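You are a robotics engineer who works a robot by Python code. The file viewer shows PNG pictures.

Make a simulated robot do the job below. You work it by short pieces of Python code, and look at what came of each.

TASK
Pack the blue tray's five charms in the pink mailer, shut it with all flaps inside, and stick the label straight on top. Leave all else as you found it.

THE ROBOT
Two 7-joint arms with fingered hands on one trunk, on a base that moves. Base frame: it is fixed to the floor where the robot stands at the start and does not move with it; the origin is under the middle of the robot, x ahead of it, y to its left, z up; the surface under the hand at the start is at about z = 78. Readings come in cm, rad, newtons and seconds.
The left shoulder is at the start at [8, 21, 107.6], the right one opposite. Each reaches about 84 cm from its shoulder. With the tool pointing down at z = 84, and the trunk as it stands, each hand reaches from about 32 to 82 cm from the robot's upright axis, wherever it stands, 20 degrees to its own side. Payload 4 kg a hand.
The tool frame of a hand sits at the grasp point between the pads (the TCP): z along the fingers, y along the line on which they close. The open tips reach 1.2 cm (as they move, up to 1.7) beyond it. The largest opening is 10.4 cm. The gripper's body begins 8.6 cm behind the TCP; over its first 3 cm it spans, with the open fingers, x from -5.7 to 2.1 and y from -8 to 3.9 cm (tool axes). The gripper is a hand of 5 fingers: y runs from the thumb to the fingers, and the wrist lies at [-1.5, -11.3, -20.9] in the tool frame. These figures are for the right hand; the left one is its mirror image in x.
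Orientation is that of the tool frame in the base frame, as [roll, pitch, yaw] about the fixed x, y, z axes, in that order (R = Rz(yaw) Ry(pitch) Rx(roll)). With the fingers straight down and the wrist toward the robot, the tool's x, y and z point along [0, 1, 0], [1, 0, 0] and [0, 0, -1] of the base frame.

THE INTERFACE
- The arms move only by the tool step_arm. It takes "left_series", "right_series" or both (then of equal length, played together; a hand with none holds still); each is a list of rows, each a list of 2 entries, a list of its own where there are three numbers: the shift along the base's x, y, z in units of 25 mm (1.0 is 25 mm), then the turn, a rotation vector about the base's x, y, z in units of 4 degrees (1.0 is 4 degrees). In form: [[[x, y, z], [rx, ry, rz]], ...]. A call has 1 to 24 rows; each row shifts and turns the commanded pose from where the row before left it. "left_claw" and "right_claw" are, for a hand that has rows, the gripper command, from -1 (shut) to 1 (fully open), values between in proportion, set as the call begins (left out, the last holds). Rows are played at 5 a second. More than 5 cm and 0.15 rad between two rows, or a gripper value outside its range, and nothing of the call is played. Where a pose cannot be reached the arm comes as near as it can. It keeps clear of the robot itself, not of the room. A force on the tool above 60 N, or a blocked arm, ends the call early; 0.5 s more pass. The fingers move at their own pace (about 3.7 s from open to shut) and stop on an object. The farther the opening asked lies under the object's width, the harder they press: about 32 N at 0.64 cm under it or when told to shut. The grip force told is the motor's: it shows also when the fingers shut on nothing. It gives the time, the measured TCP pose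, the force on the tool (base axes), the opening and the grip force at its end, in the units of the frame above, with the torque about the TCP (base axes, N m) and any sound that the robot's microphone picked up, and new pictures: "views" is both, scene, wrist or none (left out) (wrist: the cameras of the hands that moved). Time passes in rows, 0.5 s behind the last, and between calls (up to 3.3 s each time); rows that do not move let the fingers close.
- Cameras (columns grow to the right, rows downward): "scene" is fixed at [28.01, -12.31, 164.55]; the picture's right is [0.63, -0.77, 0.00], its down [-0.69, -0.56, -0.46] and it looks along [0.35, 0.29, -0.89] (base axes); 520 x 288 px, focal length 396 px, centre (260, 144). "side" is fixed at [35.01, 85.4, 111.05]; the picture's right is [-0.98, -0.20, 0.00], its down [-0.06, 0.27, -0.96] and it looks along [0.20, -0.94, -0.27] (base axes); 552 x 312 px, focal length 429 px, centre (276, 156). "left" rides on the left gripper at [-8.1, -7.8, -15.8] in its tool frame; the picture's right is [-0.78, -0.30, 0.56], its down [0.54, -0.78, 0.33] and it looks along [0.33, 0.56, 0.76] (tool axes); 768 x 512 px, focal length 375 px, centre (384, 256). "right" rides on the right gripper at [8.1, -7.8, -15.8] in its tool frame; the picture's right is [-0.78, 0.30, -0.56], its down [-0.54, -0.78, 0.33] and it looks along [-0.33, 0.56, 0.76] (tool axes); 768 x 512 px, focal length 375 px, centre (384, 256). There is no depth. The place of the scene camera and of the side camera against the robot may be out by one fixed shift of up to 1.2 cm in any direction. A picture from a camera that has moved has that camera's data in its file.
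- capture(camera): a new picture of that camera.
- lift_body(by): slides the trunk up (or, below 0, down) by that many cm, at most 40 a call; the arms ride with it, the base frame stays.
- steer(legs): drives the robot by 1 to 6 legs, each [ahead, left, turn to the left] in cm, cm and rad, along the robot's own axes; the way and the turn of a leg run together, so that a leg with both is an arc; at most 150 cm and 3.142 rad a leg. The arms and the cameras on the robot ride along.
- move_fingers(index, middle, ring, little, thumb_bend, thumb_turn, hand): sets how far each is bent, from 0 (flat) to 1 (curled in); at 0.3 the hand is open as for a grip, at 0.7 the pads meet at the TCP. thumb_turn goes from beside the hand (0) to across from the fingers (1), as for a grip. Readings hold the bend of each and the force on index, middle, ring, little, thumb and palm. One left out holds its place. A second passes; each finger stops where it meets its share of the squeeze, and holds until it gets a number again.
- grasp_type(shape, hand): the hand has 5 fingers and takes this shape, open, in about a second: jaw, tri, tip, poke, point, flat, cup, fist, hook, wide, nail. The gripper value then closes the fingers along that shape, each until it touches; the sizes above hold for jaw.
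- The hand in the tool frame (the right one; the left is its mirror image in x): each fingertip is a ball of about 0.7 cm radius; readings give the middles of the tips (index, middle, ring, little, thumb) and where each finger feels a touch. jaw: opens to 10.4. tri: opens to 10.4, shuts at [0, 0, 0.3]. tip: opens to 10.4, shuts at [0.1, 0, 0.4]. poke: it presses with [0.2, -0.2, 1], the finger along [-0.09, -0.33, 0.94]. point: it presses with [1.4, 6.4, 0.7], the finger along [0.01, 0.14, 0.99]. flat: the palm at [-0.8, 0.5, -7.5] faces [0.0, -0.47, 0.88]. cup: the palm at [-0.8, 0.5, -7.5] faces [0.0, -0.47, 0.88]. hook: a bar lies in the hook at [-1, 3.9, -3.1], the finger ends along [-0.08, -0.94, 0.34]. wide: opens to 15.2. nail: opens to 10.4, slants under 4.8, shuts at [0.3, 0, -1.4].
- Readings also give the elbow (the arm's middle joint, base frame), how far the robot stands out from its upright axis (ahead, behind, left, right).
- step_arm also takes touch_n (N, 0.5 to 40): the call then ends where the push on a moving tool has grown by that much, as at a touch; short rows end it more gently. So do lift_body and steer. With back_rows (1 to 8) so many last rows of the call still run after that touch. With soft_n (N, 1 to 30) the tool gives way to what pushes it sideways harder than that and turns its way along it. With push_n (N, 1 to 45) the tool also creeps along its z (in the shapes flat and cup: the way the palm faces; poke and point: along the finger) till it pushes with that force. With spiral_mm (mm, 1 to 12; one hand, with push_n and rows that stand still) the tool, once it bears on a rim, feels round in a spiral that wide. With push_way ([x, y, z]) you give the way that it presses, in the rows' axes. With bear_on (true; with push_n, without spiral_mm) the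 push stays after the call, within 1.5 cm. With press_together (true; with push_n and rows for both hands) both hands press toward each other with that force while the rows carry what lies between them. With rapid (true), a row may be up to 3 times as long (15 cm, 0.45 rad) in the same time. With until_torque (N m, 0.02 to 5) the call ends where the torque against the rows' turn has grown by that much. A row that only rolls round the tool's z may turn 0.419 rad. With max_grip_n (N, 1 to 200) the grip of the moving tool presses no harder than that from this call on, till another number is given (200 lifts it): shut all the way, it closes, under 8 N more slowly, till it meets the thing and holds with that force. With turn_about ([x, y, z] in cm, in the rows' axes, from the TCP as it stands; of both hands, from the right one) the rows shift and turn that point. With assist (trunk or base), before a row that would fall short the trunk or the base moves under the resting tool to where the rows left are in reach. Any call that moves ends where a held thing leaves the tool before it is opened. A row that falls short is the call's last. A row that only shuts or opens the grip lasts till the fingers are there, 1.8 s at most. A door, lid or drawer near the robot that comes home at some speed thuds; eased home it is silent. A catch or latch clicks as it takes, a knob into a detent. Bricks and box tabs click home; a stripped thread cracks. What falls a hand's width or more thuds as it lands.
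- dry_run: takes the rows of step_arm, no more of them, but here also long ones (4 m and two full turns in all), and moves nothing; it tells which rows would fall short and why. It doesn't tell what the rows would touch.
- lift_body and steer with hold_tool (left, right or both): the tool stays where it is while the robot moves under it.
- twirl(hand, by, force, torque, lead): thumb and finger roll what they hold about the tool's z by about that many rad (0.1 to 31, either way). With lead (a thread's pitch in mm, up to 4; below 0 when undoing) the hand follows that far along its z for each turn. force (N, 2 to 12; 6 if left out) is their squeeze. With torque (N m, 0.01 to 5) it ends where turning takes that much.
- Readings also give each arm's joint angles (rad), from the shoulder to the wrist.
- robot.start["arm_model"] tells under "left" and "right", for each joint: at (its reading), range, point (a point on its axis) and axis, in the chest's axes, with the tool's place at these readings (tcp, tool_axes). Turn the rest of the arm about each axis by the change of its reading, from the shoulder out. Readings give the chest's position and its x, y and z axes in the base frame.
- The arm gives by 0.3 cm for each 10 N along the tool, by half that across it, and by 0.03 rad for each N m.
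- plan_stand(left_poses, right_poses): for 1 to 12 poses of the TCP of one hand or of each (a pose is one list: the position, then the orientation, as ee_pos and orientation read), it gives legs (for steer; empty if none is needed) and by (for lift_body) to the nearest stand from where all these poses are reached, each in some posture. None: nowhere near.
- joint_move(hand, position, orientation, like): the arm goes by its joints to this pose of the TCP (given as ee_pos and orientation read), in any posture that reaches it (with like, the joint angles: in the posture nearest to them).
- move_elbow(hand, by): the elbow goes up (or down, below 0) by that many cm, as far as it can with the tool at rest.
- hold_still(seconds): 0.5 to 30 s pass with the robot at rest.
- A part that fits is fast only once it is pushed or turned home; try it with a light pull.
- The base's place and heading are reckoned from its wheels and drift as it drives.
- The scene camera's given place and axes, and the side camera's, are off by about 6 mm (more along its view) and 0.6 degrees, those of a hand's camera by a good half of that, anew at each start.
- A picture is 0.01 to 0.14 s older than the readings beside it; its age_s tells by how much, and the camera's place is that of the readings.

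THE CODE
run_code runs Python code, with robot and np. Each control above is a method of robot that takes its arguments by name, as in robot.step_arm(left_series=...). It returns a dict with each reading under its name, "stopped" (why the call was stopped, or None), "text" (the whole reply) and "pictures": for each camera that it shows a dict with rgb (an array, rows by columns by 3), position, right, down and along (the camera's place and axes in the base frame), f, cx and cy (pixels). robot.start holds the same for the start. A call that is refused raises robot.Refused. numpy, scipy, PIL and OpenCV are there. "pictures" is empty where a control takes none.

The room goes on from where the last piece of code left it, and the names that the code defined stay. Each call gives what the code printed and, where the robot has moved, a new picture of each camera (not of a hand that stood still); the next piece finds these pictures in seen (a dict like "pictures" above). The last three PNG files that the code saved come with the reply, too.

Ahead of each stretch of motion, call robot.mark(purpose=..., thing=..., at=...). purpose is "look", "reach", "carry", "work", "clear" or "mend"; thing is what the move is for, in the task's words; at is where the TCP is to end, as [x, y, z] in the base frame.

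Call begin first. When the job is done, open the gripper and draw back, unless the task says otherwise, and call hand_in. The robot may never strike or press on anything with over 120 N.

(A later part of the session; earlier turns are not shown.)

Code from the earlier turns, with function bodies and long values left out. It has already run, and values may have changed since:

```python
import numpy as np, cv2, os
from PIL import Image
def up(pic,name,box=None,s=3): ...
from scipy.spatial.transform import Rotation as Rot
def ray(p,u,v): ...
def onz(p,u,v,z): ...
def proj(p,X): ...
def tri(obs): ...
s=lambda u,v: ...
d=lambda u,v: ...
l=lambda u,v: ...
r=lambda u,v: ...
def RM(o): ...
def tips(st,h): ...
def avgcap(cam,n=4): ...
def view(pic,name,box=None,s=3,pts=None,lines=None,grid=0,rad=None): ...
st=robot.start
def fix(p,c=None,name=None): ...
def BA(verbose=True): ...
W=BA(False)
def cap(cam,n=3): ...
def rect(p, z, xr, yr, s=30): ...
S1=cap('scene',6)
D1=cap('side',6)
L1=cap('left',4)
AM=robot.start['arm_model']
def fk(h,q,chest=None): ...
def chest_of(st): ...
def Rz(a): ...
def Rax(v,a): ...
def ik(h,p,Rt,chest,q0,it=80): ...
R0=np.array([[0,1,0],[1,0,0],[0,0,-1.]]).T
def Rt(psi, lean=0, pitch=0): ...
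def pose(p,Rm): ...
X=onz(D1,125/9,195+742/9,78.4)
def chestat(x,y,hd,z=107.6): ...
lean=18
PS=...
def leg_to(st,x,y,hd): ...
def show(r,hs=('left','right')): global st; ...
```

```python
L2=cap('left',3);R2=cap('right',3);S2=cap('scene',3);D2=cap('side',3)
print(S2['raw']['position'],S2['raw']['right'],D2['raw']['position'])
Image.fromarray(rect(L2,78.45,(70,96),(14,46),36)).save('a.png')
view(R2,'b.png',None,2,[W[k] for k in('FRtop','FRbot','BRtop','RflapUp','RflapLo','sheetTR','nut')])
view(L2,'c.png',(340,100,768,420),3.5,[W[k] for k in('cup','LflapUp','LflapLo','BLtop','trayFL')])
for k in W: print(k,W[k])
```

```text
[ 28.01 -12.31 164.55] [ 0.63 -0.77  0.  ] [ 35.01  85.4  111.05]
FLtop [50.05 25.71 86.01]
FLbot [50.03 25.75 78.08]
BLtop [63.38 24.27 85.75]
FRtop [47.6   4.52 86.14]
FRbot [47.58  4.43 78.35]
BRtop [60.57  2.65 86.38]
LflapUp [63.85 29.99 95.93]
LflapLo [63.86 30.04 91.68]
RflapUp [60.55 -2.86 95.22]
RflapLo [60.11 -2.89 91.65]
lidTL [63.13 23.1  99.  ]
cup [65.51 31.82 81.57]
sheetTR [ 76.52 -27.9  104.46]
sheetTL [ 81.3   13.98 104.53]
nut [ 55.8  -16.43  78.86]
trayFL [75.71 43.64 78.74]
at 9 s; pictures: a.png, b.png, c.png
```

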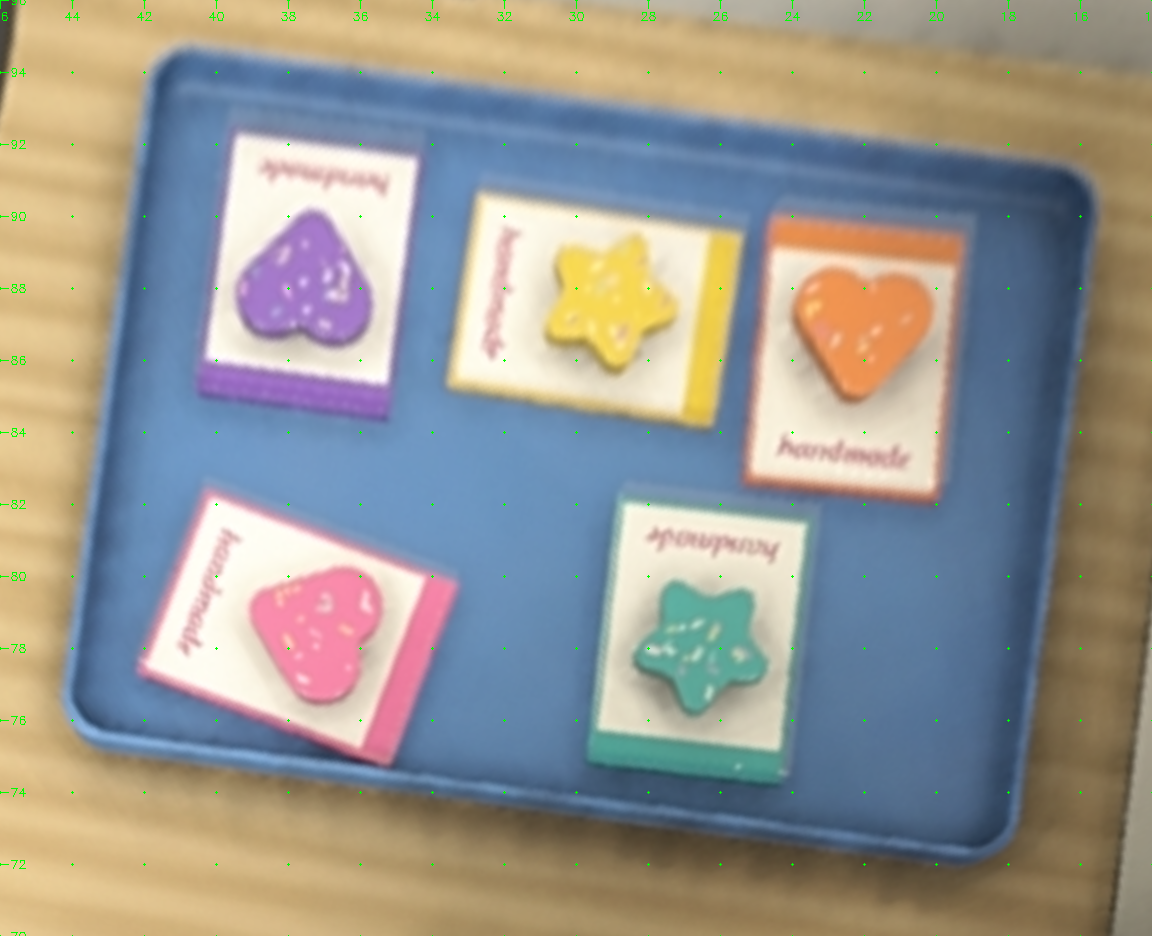

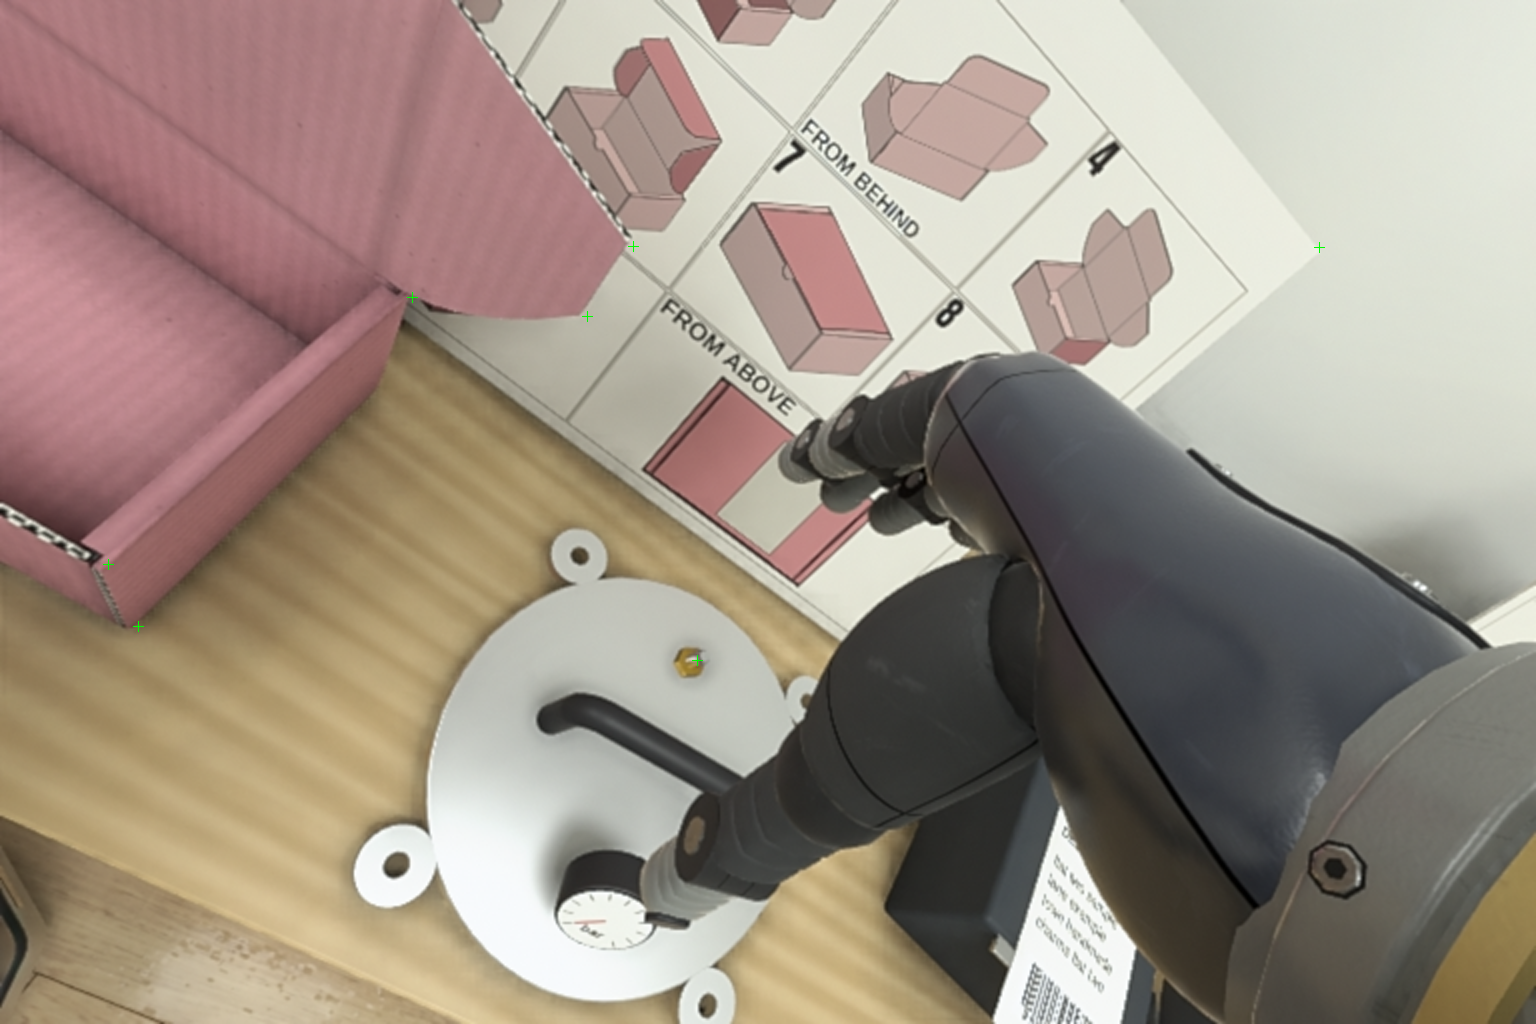

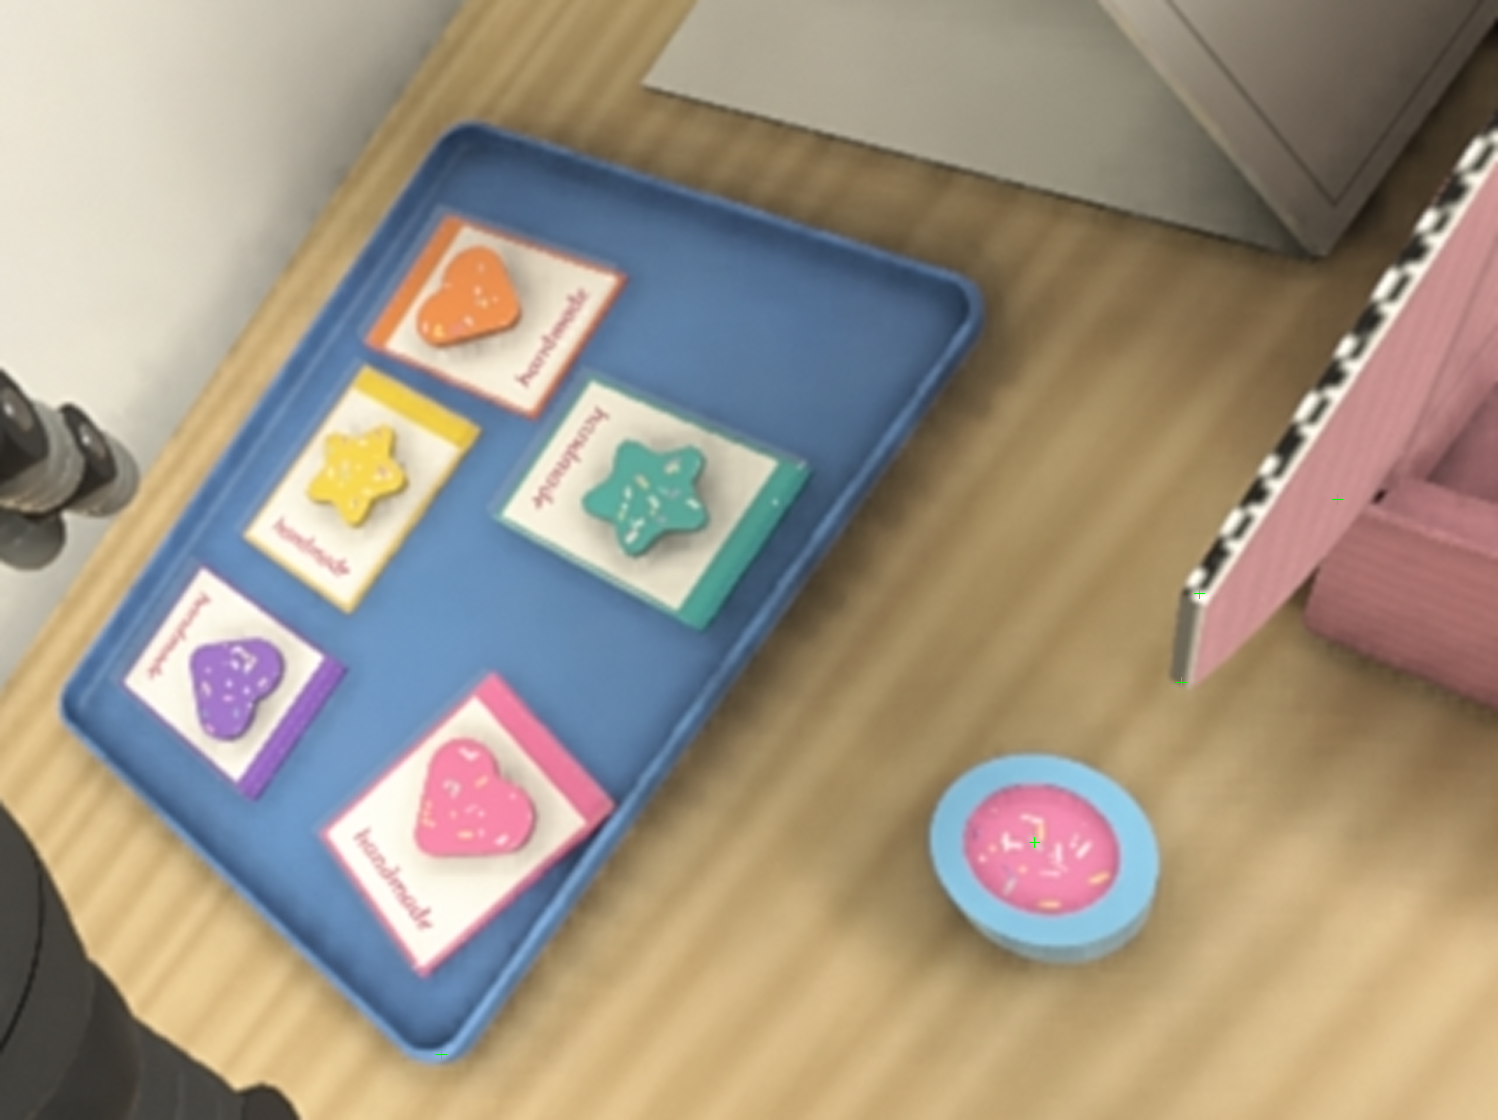

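```python
from scipy.interpolate import CubicSpline, PchipInterpolator
def cur(h): return np.array(st[h+'_ee_pos']),RM(st[h+'_orientation'])
def dense(wps):
    Pp=np.array([w[0] for w in wps],float);Rs=[w[1] for w in wps]
    rv=np.array([Rot.from_matrix(Rm@Rs[0].T).as_rotvec() for Rm in Rs])
    seg=np.maximum(np.linalg.norm(np.diff(Pp,axis=0),axis=1),np.linalg.norm(np.diff(rv,axis=0),axis=1)*15)+1e-4
    t=np.r_[0,np.cumsum(seg)];tt=np.linspace(0,t[-1],400)
    return PchipInterpolator(t,Pp)(tt),Rot.from_rotvec(PchipInterpolator(t,rv)(tt))*Rot.from_matrix(Rs[0])
def sample(wps,v=3.0,w=0.125,n=None,ease=True):
    Pp,Rr=dense(wps)
    c=np.r_[0,np.cumsum(np.maximum(np.linalg.norm(np.diff(Pp,axis=0),axis=1)/v,(Rr[1:]*Rr[:-1].inv()).magnitude()/w)+1e-9)]
    def wts(n):
        a=np.ones(n)
        if ease and n>=3: a[0]=a[-1]=0.45
        if ease and n>=8: a[0]=a[-1]=0.33;a[1]=a[-2]=0.7
        return a
    if n is None:
        n=1
        while wts(n).sum()<c[-1]: n+=1
    a=wts(n);cc=np.r_[0,np.cumsum(a)/a.sum()*c[-1]]
    ii=np.interp(cc,c,np.arange(400))
    from scipy.spatial.transform import Slerp
    Rs=Slerp(np.arange(400),Rr)(np.clip(ii,0,399)).as_matrix()
    return [(np.array([np.interp(i,np.arange(400),Pp[:,k]) for k in range(3)]),Rm) for i,Rm in zip(ii,Rs)]
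def rows_of(ps):
    return [[((b[0]-a[0])/2.5).tolist(),(np.degrees(Rot.from_matrix(b[1]@a[1].T).as_rotvec())/4).tolist()] for a,b in zip(ps[:-1],ps[1:])]
def claw(g): return float(np.clip(g/5.2-1,-1,1))
def mk(h,wps):
    p,Rm=cur(h);out=[(p,Rm)]
    for w_ in wps:
        if isinstance(w_,tuple): out.append((np.array(w_[0],float),w_[1]))
        else: out.append((np.array(w_,float),out[-1][1]))
    return out
def move(h,wps,gap=None,v=3.0,w=0.125,n=None,ease=True,pad=0,dry=False,**kw):
    rows=rows_of(sample(mk(h,wps),v,w,n,ease))+[[[0,0,0],[0,0,0]]]*pad
    if dry: print(len(rows),robot.dry_run(**{h+'_series':rows[:24]})['text']);return
    for i in range(0,len(rows),24):
        a={h+'_series':rows[i:i+24]}
        if gap is not None and i==0: a[h+'_claw']=claw(gap)
        r=robot.step_arm(**a,**kw);show(r,(h,))
        if r['stopped']:break
    return r
def grip(h,gap,n=1,**kw):
    r=robot.step_arm(**{h+'_series':[[[0,0,0],[0,0,0]]]*n,h+'_claw':claw(gap)},**kw);show(r,(h,));return r
CH={'green':(78.2,26.55,-96.3,5.5),'pink':(78.6,37.73,-110.2,7.5),'purple':(88.38,37.4,-97.5,5.5),'yellow':(87.42,29.46,-8.6,5.5),'orange':(86.06,22.24,-95.8,5.5)}
Rg=Rt(-96.3,15)
wp=[([77,32,90],Rt(-85,10)),([78.0,26.6,82.5],Rg)]
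move('left',wp,dry=True)
for p,Rm in sample(mk('left',wp)): print(p,p+Rm@[-8.1,-7.8,-15.8])
```

```text
13 every row is in reach
left fingertips at the last pose, as now bent (base frame): [[76.6, 20.9, 82.0], [78.3, 20.6, 82.4], [79.8, 20.4, 83.2], [80.8, 20.6, 85.4], [78.5, 32.5, 82.3]]
[ 73.26  38.9  100.24] [ 62.28  36.59 116.06]
[73.42 38.7  99.94] [ 62.28  36.76 115.69]
[73.75 38.28 99.28] [ 62.31  37.12 114.89]
[74.22 37.63 98.29] [ 62.46  37.63 113.7 ]
[74.7  36.93 97.23] [ 62.74  38.13 112.45]
[75.17 36.17 96.09] [ 63.15  38.58 111.11]
[75.65 35.32 94.83] [ 63.69  38.94 109.65]
[76.14 34.34 93.38] [ 64.34  39.16 108.  ]
[76.64 33.12 91.61] [ 65.1   39.14 105.99]
[77.12 31.56 89.37] [ 65.81  38.66 103.44]
[77.51 29.95 87.1 ] [ 66.43  37.92 100.88]
[77.81 28.31 84.83] [66.89 36.96 98.32]
[77.96 27.15 83.25] [67.02 36.11 96.52]
[78.  26.6 82.5] [67.01 35.66 95.67]
at 9 s; pictures: scene, side
```

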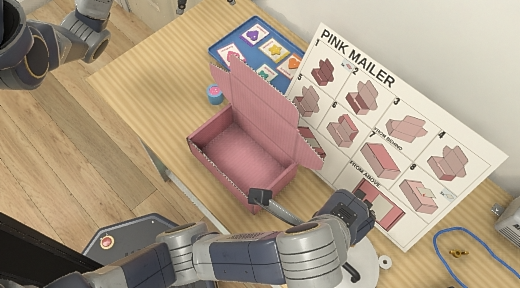

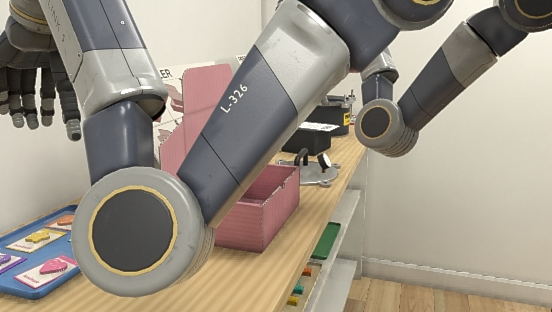

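```python
robot.mark(purpose='reach',thing='green charm',at=[78.2,26.55,79.6])
show(robot.grasp_type(shape='tip',hand='left'),('left',))
r=move('left',wp,gap=7.0)
print(st['left_fingertips']);print(tips(st,'left'))
```

```text
t 10.2 stopped None base [15.33, 30.37, -0.595] chest [15.87, 30.09, 116.55]
  left [73.26, 38.94, 100.24] [-3.141, 0.002, 0.975] F [0.5, -0.7, 0.2] gap 10.35 grip 0.0 [0.1, 0.1, 0.1, 0.0, 0.0, 0.0] 
     q [1.225, 0.881, -0.632, 1.927, 0.89, -1.861, -0.01] elb [51.19, 57.16, 96.49]
t 13.8 stopped None base [15.33, 30.37, -0.595] chest [15.89, 30.06, 116.59]
  > left joints allow a turn about the tool's z of: [2.269, -4.712]
  left [77.74, 26.54, 82.51] [3.141, -0.26, -0.112] F [-0.1, 0.1, -0.1] gap 7.33 grip 0.2 [0.1, 0.1, 0.1, 0.0, 0.1, 0.1] 
     q [1.04, 0.717, -0.895, 1.405, 1.082, -1.388, -1.257] elb [50.28, 52.52, 93.32]
[[0.04, 4.21, 0.43], [0.88, -0.45, -4.68], [2.49, -0.64, -5.49], [3.57, -0.81, -6.23], [0.01, -4.26, 0.28]]
[[77.42 22.34 82.11]
 [77.44 27.03 87.26]
 [78.8  27.07 88.46]
 [79.67 27.14 89.45]
 [78.3  30.76 82.24]]
at 14 s; pictures: scene, left, side
```

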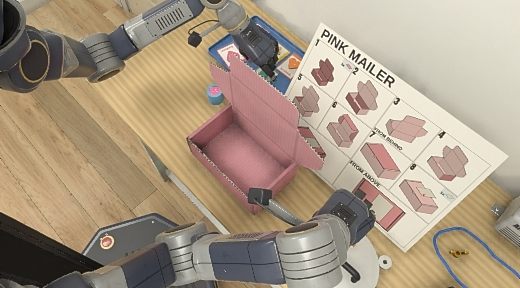

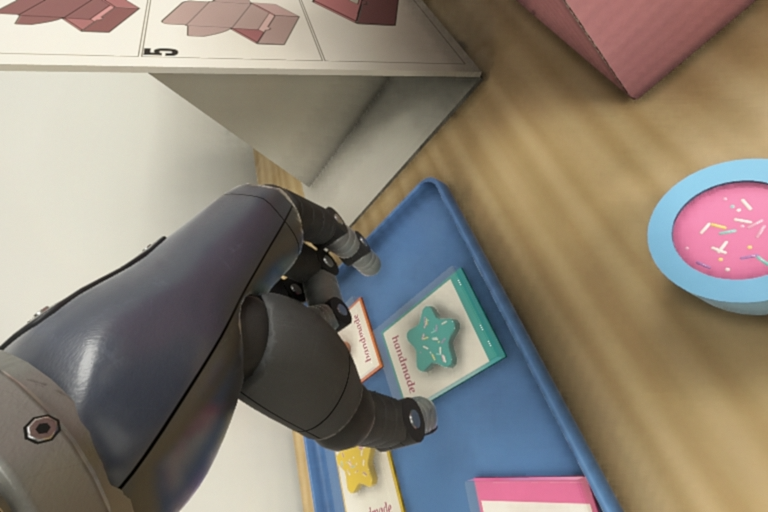

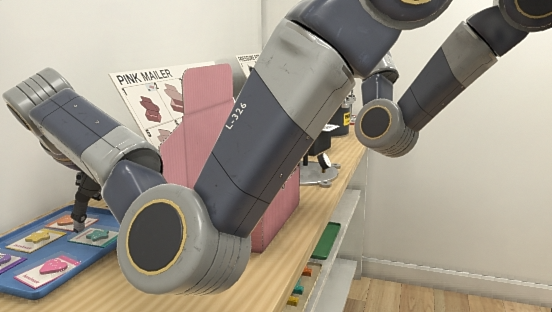

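```python
L3=cap('left',2)
def rectpts(x,y,yaw,a,b,z):
    return [np.array([x,y,z])+Rz(yaw)@[sx*a/2,sy*b/2,0] for sx,sy in[(1,1),(1,-1),(-1,-1),(-1,1),(1,1)]]
def chl(k,z=78.45):
    x,y,psi,wd=CH[k];return rectpts(x,y,psi,wd,13-wd,z)
view(L3,'a.png',(320,220,620,512),4,tips(st,'left')[[0,4]],[chl(k) for k in CH],rad=0.7)
f2=lambda u,v:(L2,340+u/3.5,100+v/3.5)
print(tri([f2(812,470),(L3,462,268)]),tri([f2(703,632),(L3,505.5,357)]),tri([f2(591,374),(L3,383,333)]),tri([f2(492,672),(L3,475,478)]))
print(L3['raw']['position'],cur('left')[0]+cur('left')[1]@[-8.1,-7.8,-15.8])
```

```text
(array([74.33, 24.15, 78.03]), [array([ 0.5, -0. ]), array([-0.3,  0.6])]) (array([74.9 , 29.69, 78.25]), [array([-0.2,  0.1]), array([ 0.1, -0.3])]) (array([81.9 , 23.24, 77.92]), [array([-0.3,  0.1]), array([ 0.1, -0.5])]) (array([80.08, 33.31, 77.97]), [array([-0.2,  0.4]), array([-0.4, -1. ])])
[66.59 35.78 95.66] [66.8  35.63 95.69]
at 14 s; pictures: a.png
```

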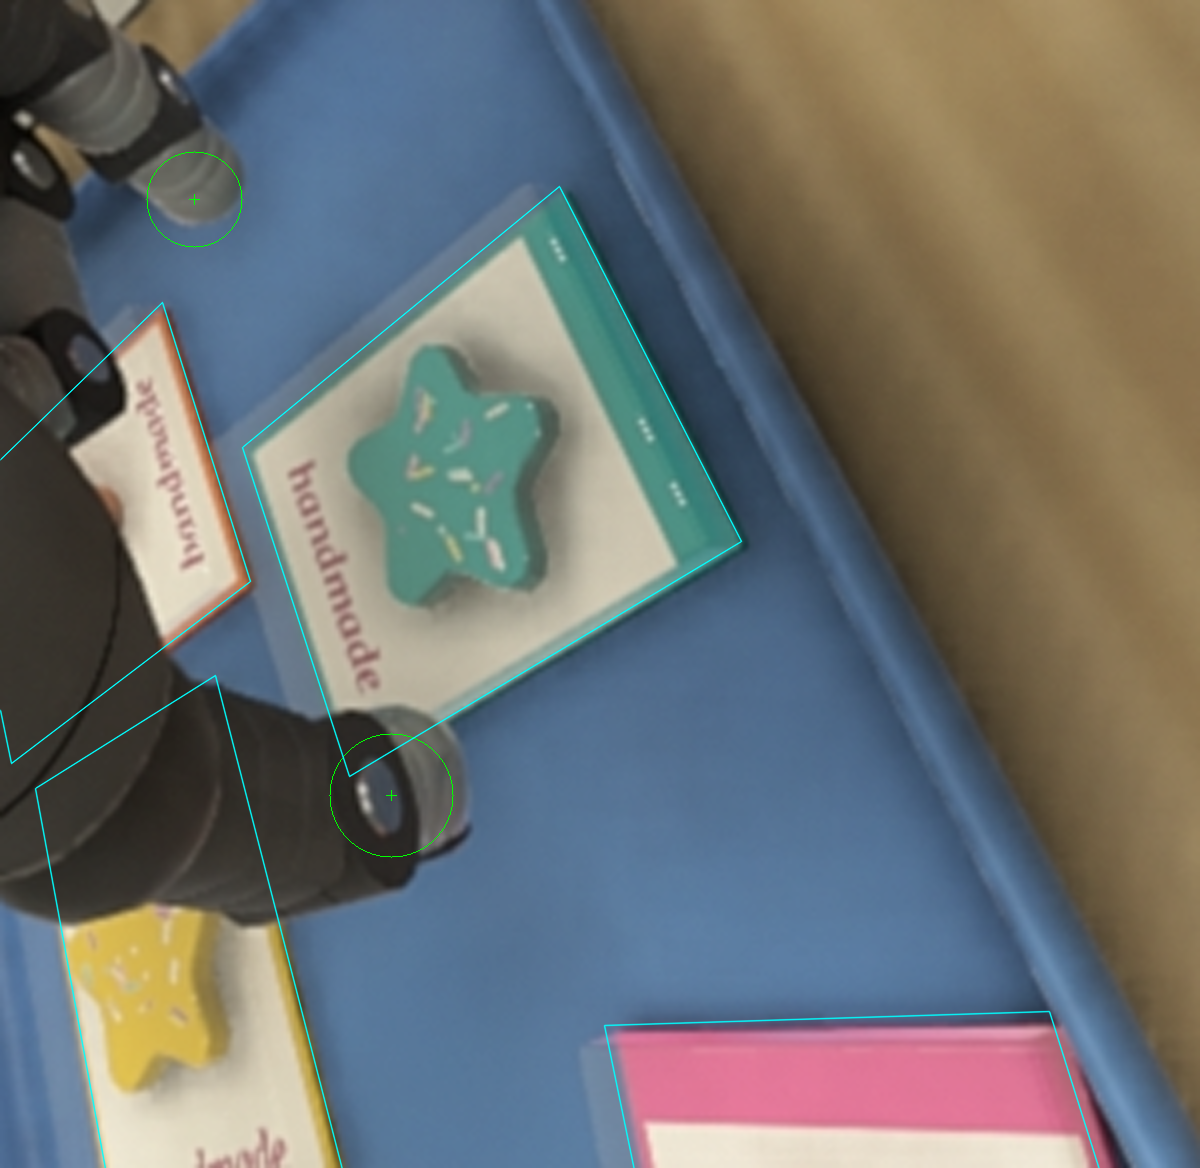

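```python
Z=[[0,0,0],[0,0,0]]
def touch(h,wps,tn=2.0,back=None,v=0.5,**kw):
    rows=rows_of(sample(mk(h,wps),v,0.05,None,False))
    a={}
    if back is not None: rows.append([(np.array(back)/2.5).tolist(),[0,0,0]]);a['back_rows']=1
    r=robot.step_arm(**{h+'_series':rows},touch_n=tn,**a,**kw);show(r,(h,));return r
r=touch('left',[[78.05,26.68,80.5],[78.05,26.68,78.9]],2.0,back=[0,0,0.12],v=0.35)
print(tips(st,'left')[[0,4]])
```

```text
t 17.2 stopped None base [15.33, 30.37, -0.595] chest [15.89, 30.05, 116.59]
  > left joints allow a turn about the tool's z of: [2.269, -4.538]
  > a touch in row 11; it went on from row 12
  left [78.09, 26.61, 79.52] [3.141, -0.26, -0.112] F [0.1, -0.2, -0.1] gap 5.17 grip 0.8 [1.0, 0.0, 0.0, 0.0, 1.2, 0.1] 
     q [1.035, 0.682, -0.899, 1.342, 1.066, -1.337, -1.323] elb [49.4, 52.27, 92.51]
[[77.78 23.28 79.17]
 [78.48 29.93 79.23]]
at 17 s; pictures: scene, left, side
```

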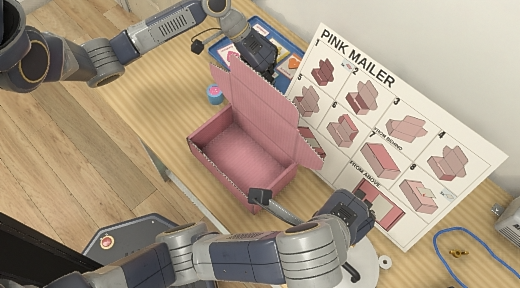

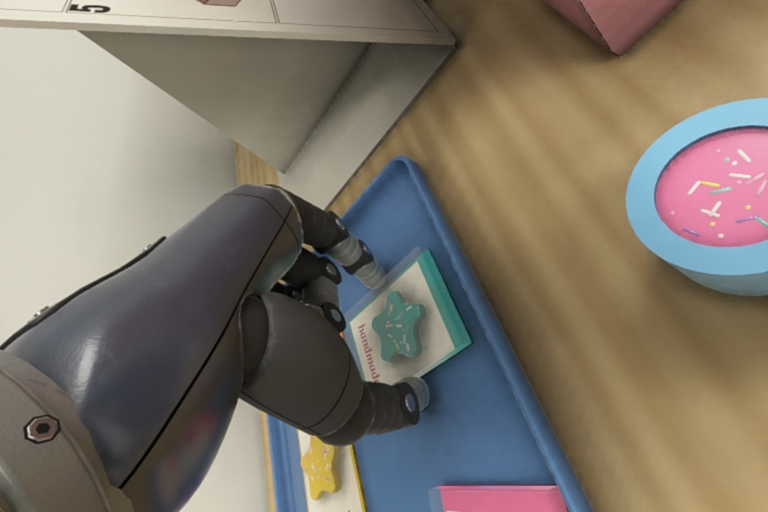

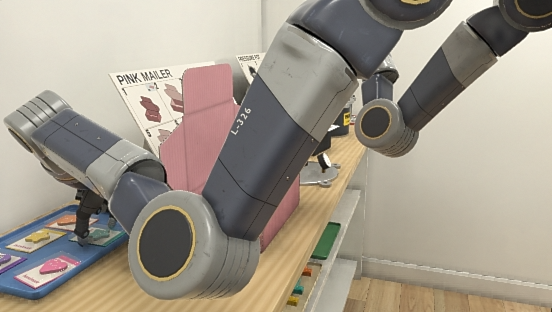

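```python
grip('left',4.0,n=2,max_grip_n=5)
robot.mark(purpose='carry',thing='green charm',at=[55.2,14.2,79.8])
r=move('left',[[78.1,26.7,81.0],[78.1,29,84]],v=1.2)
print(st['left_fingertips'])
```

```text
t 18.1 stopped None base [15.33, 30.37, -0.595] chest [15.89, 30.06, 116.59]
  > left joints allow a turn about the tool's z of: [2.269, -4.538]
  left [78.1, 26.63, 79.53] [3.141, -0.26, -0.112] F [-0.1, -0.6, 0.2] gap 4.95 grip 4.9 [5.1, 0.1, 0.0, 0.0, 4.8, 0.0] 
     q [1.035, 0.681, -0.899, 1.342, 1.066, -1.337, -1.323] elb [49.4, 52.27, 92.51]
t 19.8 stopped None base [15.33, 30.37, -0.595] chest [15.89, 30.07, 116.59]
  > left joints allow a turn about the tool's z of: [2.269, -4.712]
  left [78.11, 29.15, 84.15] [3.139, -0.26, -0.111] F [0.1, 0.4, 0.0] gap 4.95 grip 4.9 [4.7, 0.0, 0.0, 0.0, 4.8, 0.0] 
     q [1.08, 0.738, -0.855, 1.421, 1.107, -1.457, -1.283] elb [50.38, 53.22, 93.48]
[[0.06, 3.19, 0.38], [0.96, -0.32, -5.72], [2.53, -0.52, -6.43], [3.71, -0.53, -6.88], [-0.04, -3.12, 0.26]]
at 20 s; pictures: scene, left, side
```

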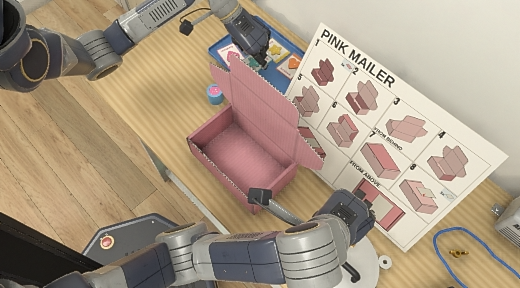

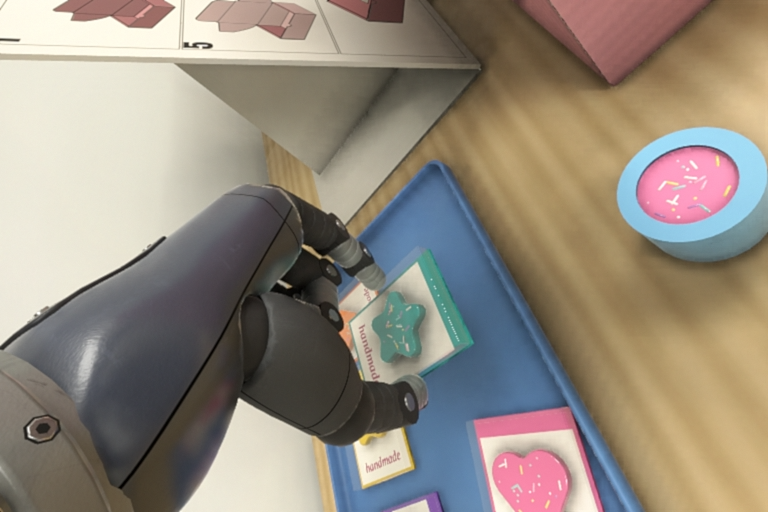

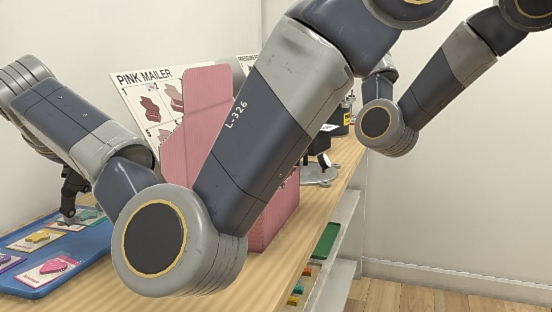

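```python
wp=[[73,37,88],[64,39,89.5],[57,37,89.5],[55.8,27,89.5],[55.2,14.2,89]]
move('left',wp,dry=True,v=3.2)
q=np.array(st['left_joint angles'])
for p,Rm in sample(mk('left',wp),3.2):
    q,e,m,js=ik('left',p,Rm,chest_of(st),q,it=12);print(p,round(e,2),round(m,2),q,js[3])
```

```text
18 every row is in reach
left fingertips at the last pose, as now bent (base frame): [[54.9, 11.0, 88.6], [54.6, 14.5, 94.7], [56.0, 14.6, 95.8], [57.0, 14.6, 96.6], [55.6, 17.3, 88.7]]
[78.11 29.15 84.15] 0.0 0.57 [ 1.09  0.76 -0.89  1.41  1.13 -1.44 -1.28] [50.52 53.73 93.91]
[77.86 30.06 84.57] 0.0 0.56 [ 1.13  0.77 -0.91  1.42  1.15 -1.45 -1.28] [50.3  54.56 94.16]
[77.16 31.94 85.44] 0.0 0.53 [ 1.2   0.77 -0.93  1.47  1.19 -1.48 -1.29] [49.6  55.82 94.35]
[75.76 34.45 86.63] 0.0 0.47 [ 1.3   0.78 -0.96  1.54  1.23 -1.53 -1.29] [48.3  57.35 94.41]
[73.74 36.55 87.72] 0.0 0.42 [ 1.4   0.77 -0.98  1.62  1.26 -1.59 -1.29] [46.6  58.64 94.25]
[71.01 37.79 88.56] 0.0 0.36 [ 1.51  0.74 -1.01  1.73  1.28 -1.64 -1.27] [44.51 59.34 93.68]
[68.04 38.56 89.15] 0.0 0.26 [ 1.6   0.69 -1.04  1.85  1.28 -1.69 -1.25] [42.26 59.37 92.79]
[64.97 38.97 89.47] 0.0 0.17 [ 1.69  0.62 -1.05  1.96  1.27 -1.76 -1.24] [39.94 58.49 91.54]
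[61.85 38.81 89.5 ] 0.0 0.1 [ 1.77  0.5  -1.05  2.07  1.22 -1.86 -1.24] [37.69 56.2  89.85]
[58.82 38.07 89.5 ] 0.0 0.03 [ 1.78  0.35 -1.    2.18  1.14 -1.98 -1.27] [35.86 52.17 88.04]
[56.69 36.08 89.5 ] 2.02 0.0 [ 1.72  0.21 -0.95  2.27  1.03 -2.01 -1.28] [34.77 48.34 87.03]
[56.23 32.99 89.5 ] 0.71 0.0 [ 1.54  0.15 -0.9   2.3   0.92 -2.01 -1.22] [34.7  46.64 86.77]
[55.99 29.88 89.5 ] 0.0 0.05 [ 1.39  0.14 -0.9   2.31  0.84 -1.96 -1.14] [34.96 46.22 86.73]
[55.78 26.76 89.5 ] 0.0 0.13 [ 1.27  0.16 -0.95  2.3   0.77 -1.88 -1.03] [35.88 46.59 86.82]
[55.58 23.64 89.45] 0.0 0.21 [ 1.17  0.22 -1.03  2.28  0.71 -1.79 -0.9 ] [37.64 47.41 87.09]
[55.4  20.53 89.34] 0.0 0.31 [ 1.07  0.3  -1.1   2.24  0.68 -1.7  -0.76] [40.35 48.32 87.71]
[55.26 17.41 89.19] 0.0 0.38 [ 0.97  0.41 -1.16  2.18  0.66 -1.61 -0.61] [43.72 48.75 88.75]
[55.21 15.23 89.06] 0.0 0.43 [ 0.89  0.49 -1.19  2.13  0.66 -1.55 -0.5 ] [46.32 48.69 89.78]
[55.2 14.2 89. ] 0.0 0.46 [ 0.87  0.54 -1.22  2.11  0.67 -1.51 -0.45] [47.86 48.78 90.57]
at 20 s; pictures: scene, side
```

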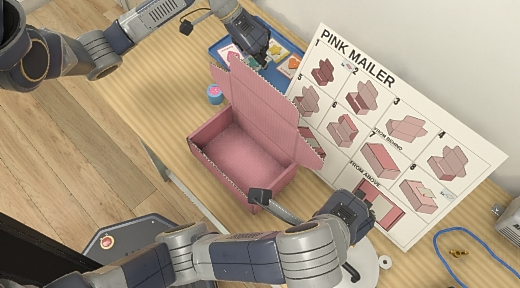

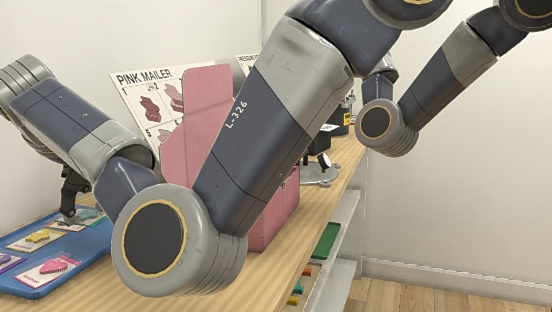

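```python
r=move('left',wp,v=3.2)
```

```text
t 24.3 stopped None base [15.33, 30.37, -0.595] chest [15.84, 30.02, 116.59]
  > left joints allow a turn about the tool's z of: [3.491, -1.745]
  left [55.04, 14.26, 88.94] [3.141, -0.26, -0.112] F [0.5, -0.1, 0.5] gap 4.95 grip 5.3 [4.8, 0.1, 0.0, 0.0, 4.8, 0.0] 
     q [0.831, 0.492, -1.169, 2.121, 0.635, -1.546, -0.478] elb [46.66, 47.72, 89.94]
at 24 s; pictures: scene, left, side
```

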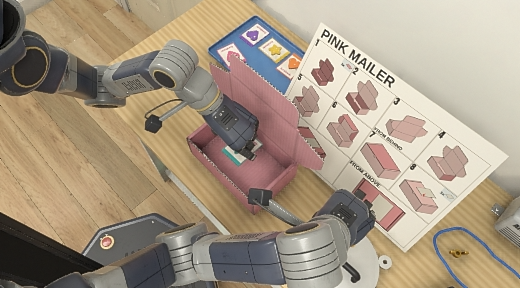

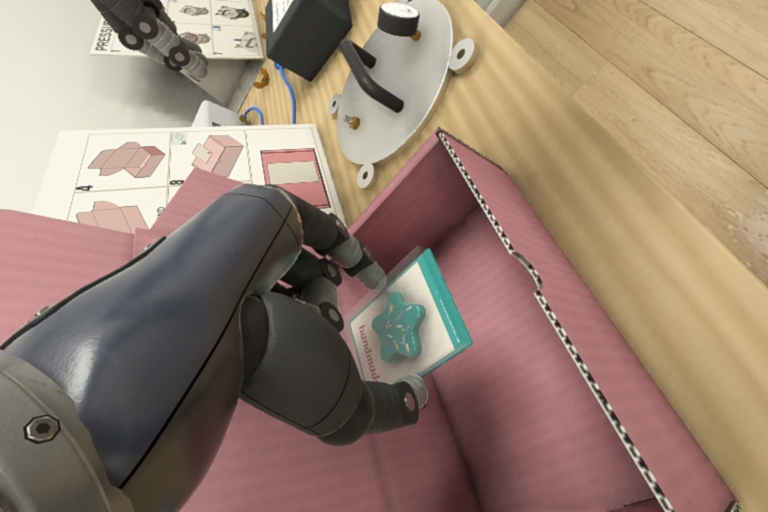

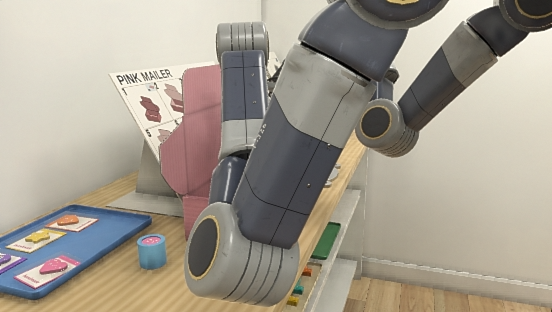

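```python
r=move('left',[[55.9,14.1,83],[56.0,14.1,79.65]],v=1.6)
robot.mark(purpose='clear',thing='green charm',at=[55.5,15,88])
r=grip('left',6.8,n=1,views='wrist');Image.fromarray(r['pictures']['left']['rgb']).save('a.png')
robot.mark(purpose='reach',thing='pink charm',at=[78.5,37.6,79.55])
Rp=Rt(-110.2,15)
if st['left_finger_force']<1:
    r=move('left',[[55.6,14.6,87.5],[55.8,27,89.5],[57,37,89],[65,39.5,87],([78.4,37.6,82.0],Rp)],gap=8.6,v=3.4)
```

```text
t 26.3 stopped None base [15.33, 30.37, -0.595] chest [15.78, 30.13, 116.73]
  > left joints allow a turn about the tool's z of: [3.491, -0.698]
  left [56.12, 13.89, 79.82] [3.141, -0.262, -0.112] F [0.1, 0.4, -0.1] gap 4.95 grip 5.5 [4.8, 0.0, 0.1, 0.0, 4.9, 0.0] 
     q [1.143, 0.182, -1.389, 1.941, 0.475, -1.332, -0.833] elb [37.64, 47.5, 87.25]
t 27.8 stopped None base [15.33, 30.37, -0.595] chest [15.79, 30.13, 116.73]
  > left joints allow a turn about the tool's z of: [3.491, -0.698]
  left [56.13, 13.89, 79.83] [3.141, -0.26, -0.112] F [0.0, 0.1, 0.0] gap 7.05 grip 0.1 [0.1, 0.1, 0.0, 0.1, 0.0, 0.0] 
     q [1.141, 0.182, -1.388, 1.941, 0.475, -1.332, -0.831] elb [37.16, 47.31, 87.03]
t 30.3 stopped None base [15.33, 30.37, -0.595] chest [15.72, 30.02, 116.58]
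  > left hand out of reach, approached as far as the arm can: row 10 (row 10: joint 1, 6 at its end (1 is at the shoulder); short by 1.3 cm and 0.0 rad)
  > left joints allow a turn about the tool's z of: [4.189, 0.0]
  left [56.69, 35.8, 88.89] [3.139, -0.26, -0.111] F [0.5, 0.1, 1.0] gap 8.73 grip 0.0 [0.1, 0.0, 0.1, 0.0, 0.1, 0.1] 
     q [1.869, 0.209, -1.124, 2.278, 1.023, -2.014, -1.285] elb [33.62, 48.4, 87.23]
at 30 s; pictures: scene, left, side, a.png
```

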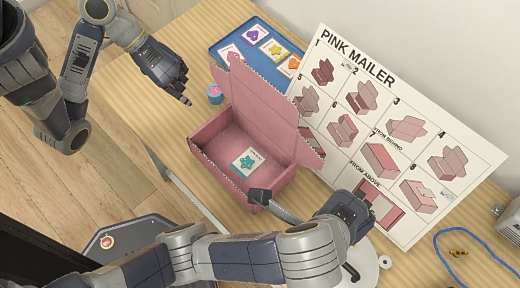

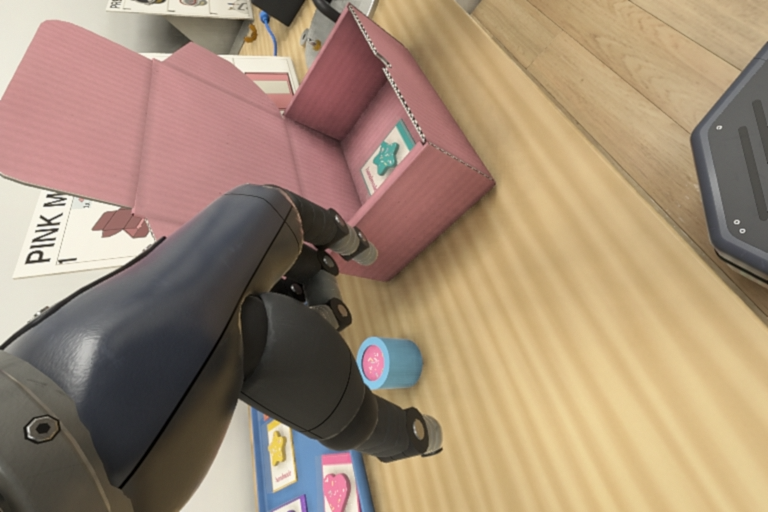

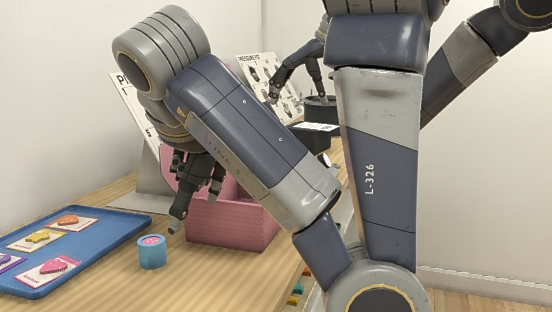

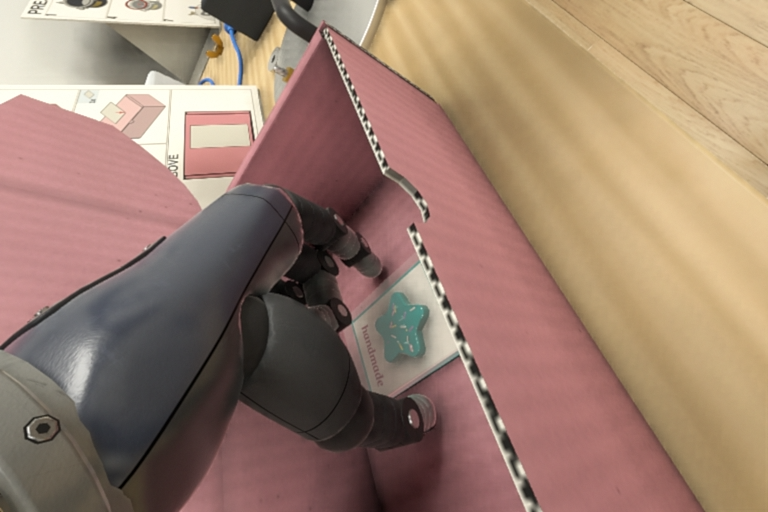

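```python
def move(h,wps,gap=None,v=3.0,w=0.125,n=None,ease=True,pad=0,dry=False,**kw):
    rows=rows_of(sample(mk(h,wps),v,w,n,ease))+[Z]*pad
    for i in range(0,len(rows),24):
        a={h+'_series':rows[i:i+24]}
        tx=robot.dry_run(**a)['text']
        if dry: print(len(rows),tx);return
        if 'every row is in reach' not in tx: raise RuntimeError('NOT MOVED: '+tx)
        if gap is not None and i==0: a[h+'_claw']=claw(gap)
        r=robot.step_arm(**a,**kw);show(r,(h,))
        if r['stopped'] or 'out of reach' in r['text']:
            if 'touch_n' in kw: break
            raise RuntimeError('stopped')
    return r
L4=cap('left',2)
for ps_,ln,pt in[(-96,15,0),(-96,28,0),(-96,15,12),(-110,15,0),(-110,25,0),(-105,22,8)]:
    q,e,m,js=ik('left',np.array([57,36.5,89]),Rt(ps_,ln,pt),chest_of(st),st['left_joint angles'],it=14);print(ps_,ln,pt,round(e,2),round(m,2),q)
r=move('left',[[65,39.0,87.5],([78.3,37.55,81.6],Rp)],v=3.4)
L3=cap('left',2)
tp=tips(st,'left')[[0,4]];print(tp)
view(L3,'a.png',(300,200,600,512),4,list(tp)+[[t[0],t[1],79.1] for t in tp],[chl(k) for k in ['pink','purple']],rad=0.7)
```

```text
-96 15 0 2.73 0.0 [ 1.65  0.19 -0.86  2.25  1.   -2.01 -1.33]
-96 28 0 0.68 0.0 [ 1.41 -0.09 -0.45  2.37  0.86 -2.01 -1.71]
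-96 15 12 4.04 0.0 [ 1.59  0.11 -0.6   2.16  1.16 -2.01 -1.43]
-110 15 0 0.48 0.0 [ 1.77  0.39 -1.07  2.15  1.23 -2.01 -1.38]
-110 25 0 5.06 0.0 [ 1.66  0.13 -0.77  2.24  1.06 -2.01 -1.68]
-105 22 8 4.99 0.0 [ 1.61  0.11 -0.64  2.18  1.15 -2.01 -1.6 ]
t 32.5 stopped None base [15.33, 30.37, -0.595] chest [15.8, 30.03, 116.6]
  > left joints allow a turn about the tool's z of: [1.92, -5.411]
  left [78.66, 37.32, 81.77] [-3.141, -0.264, -0.351] F [0.2, 0.1, -0.2] gap 8.73 grip 0.0 [0.0, 0.1, 0.0, 0.0, 0.0, 0.0] 
     q [1.223, 0.829, -0.908, 1.208, 1.306, -1.587, -1.723] elb [50.45, 56.9, 95.51]
[[77.11 32.63 81.43]
 [80.52 42.08 81.5 ]]
at 33 s; pictures: scene, left, side, a.png
```

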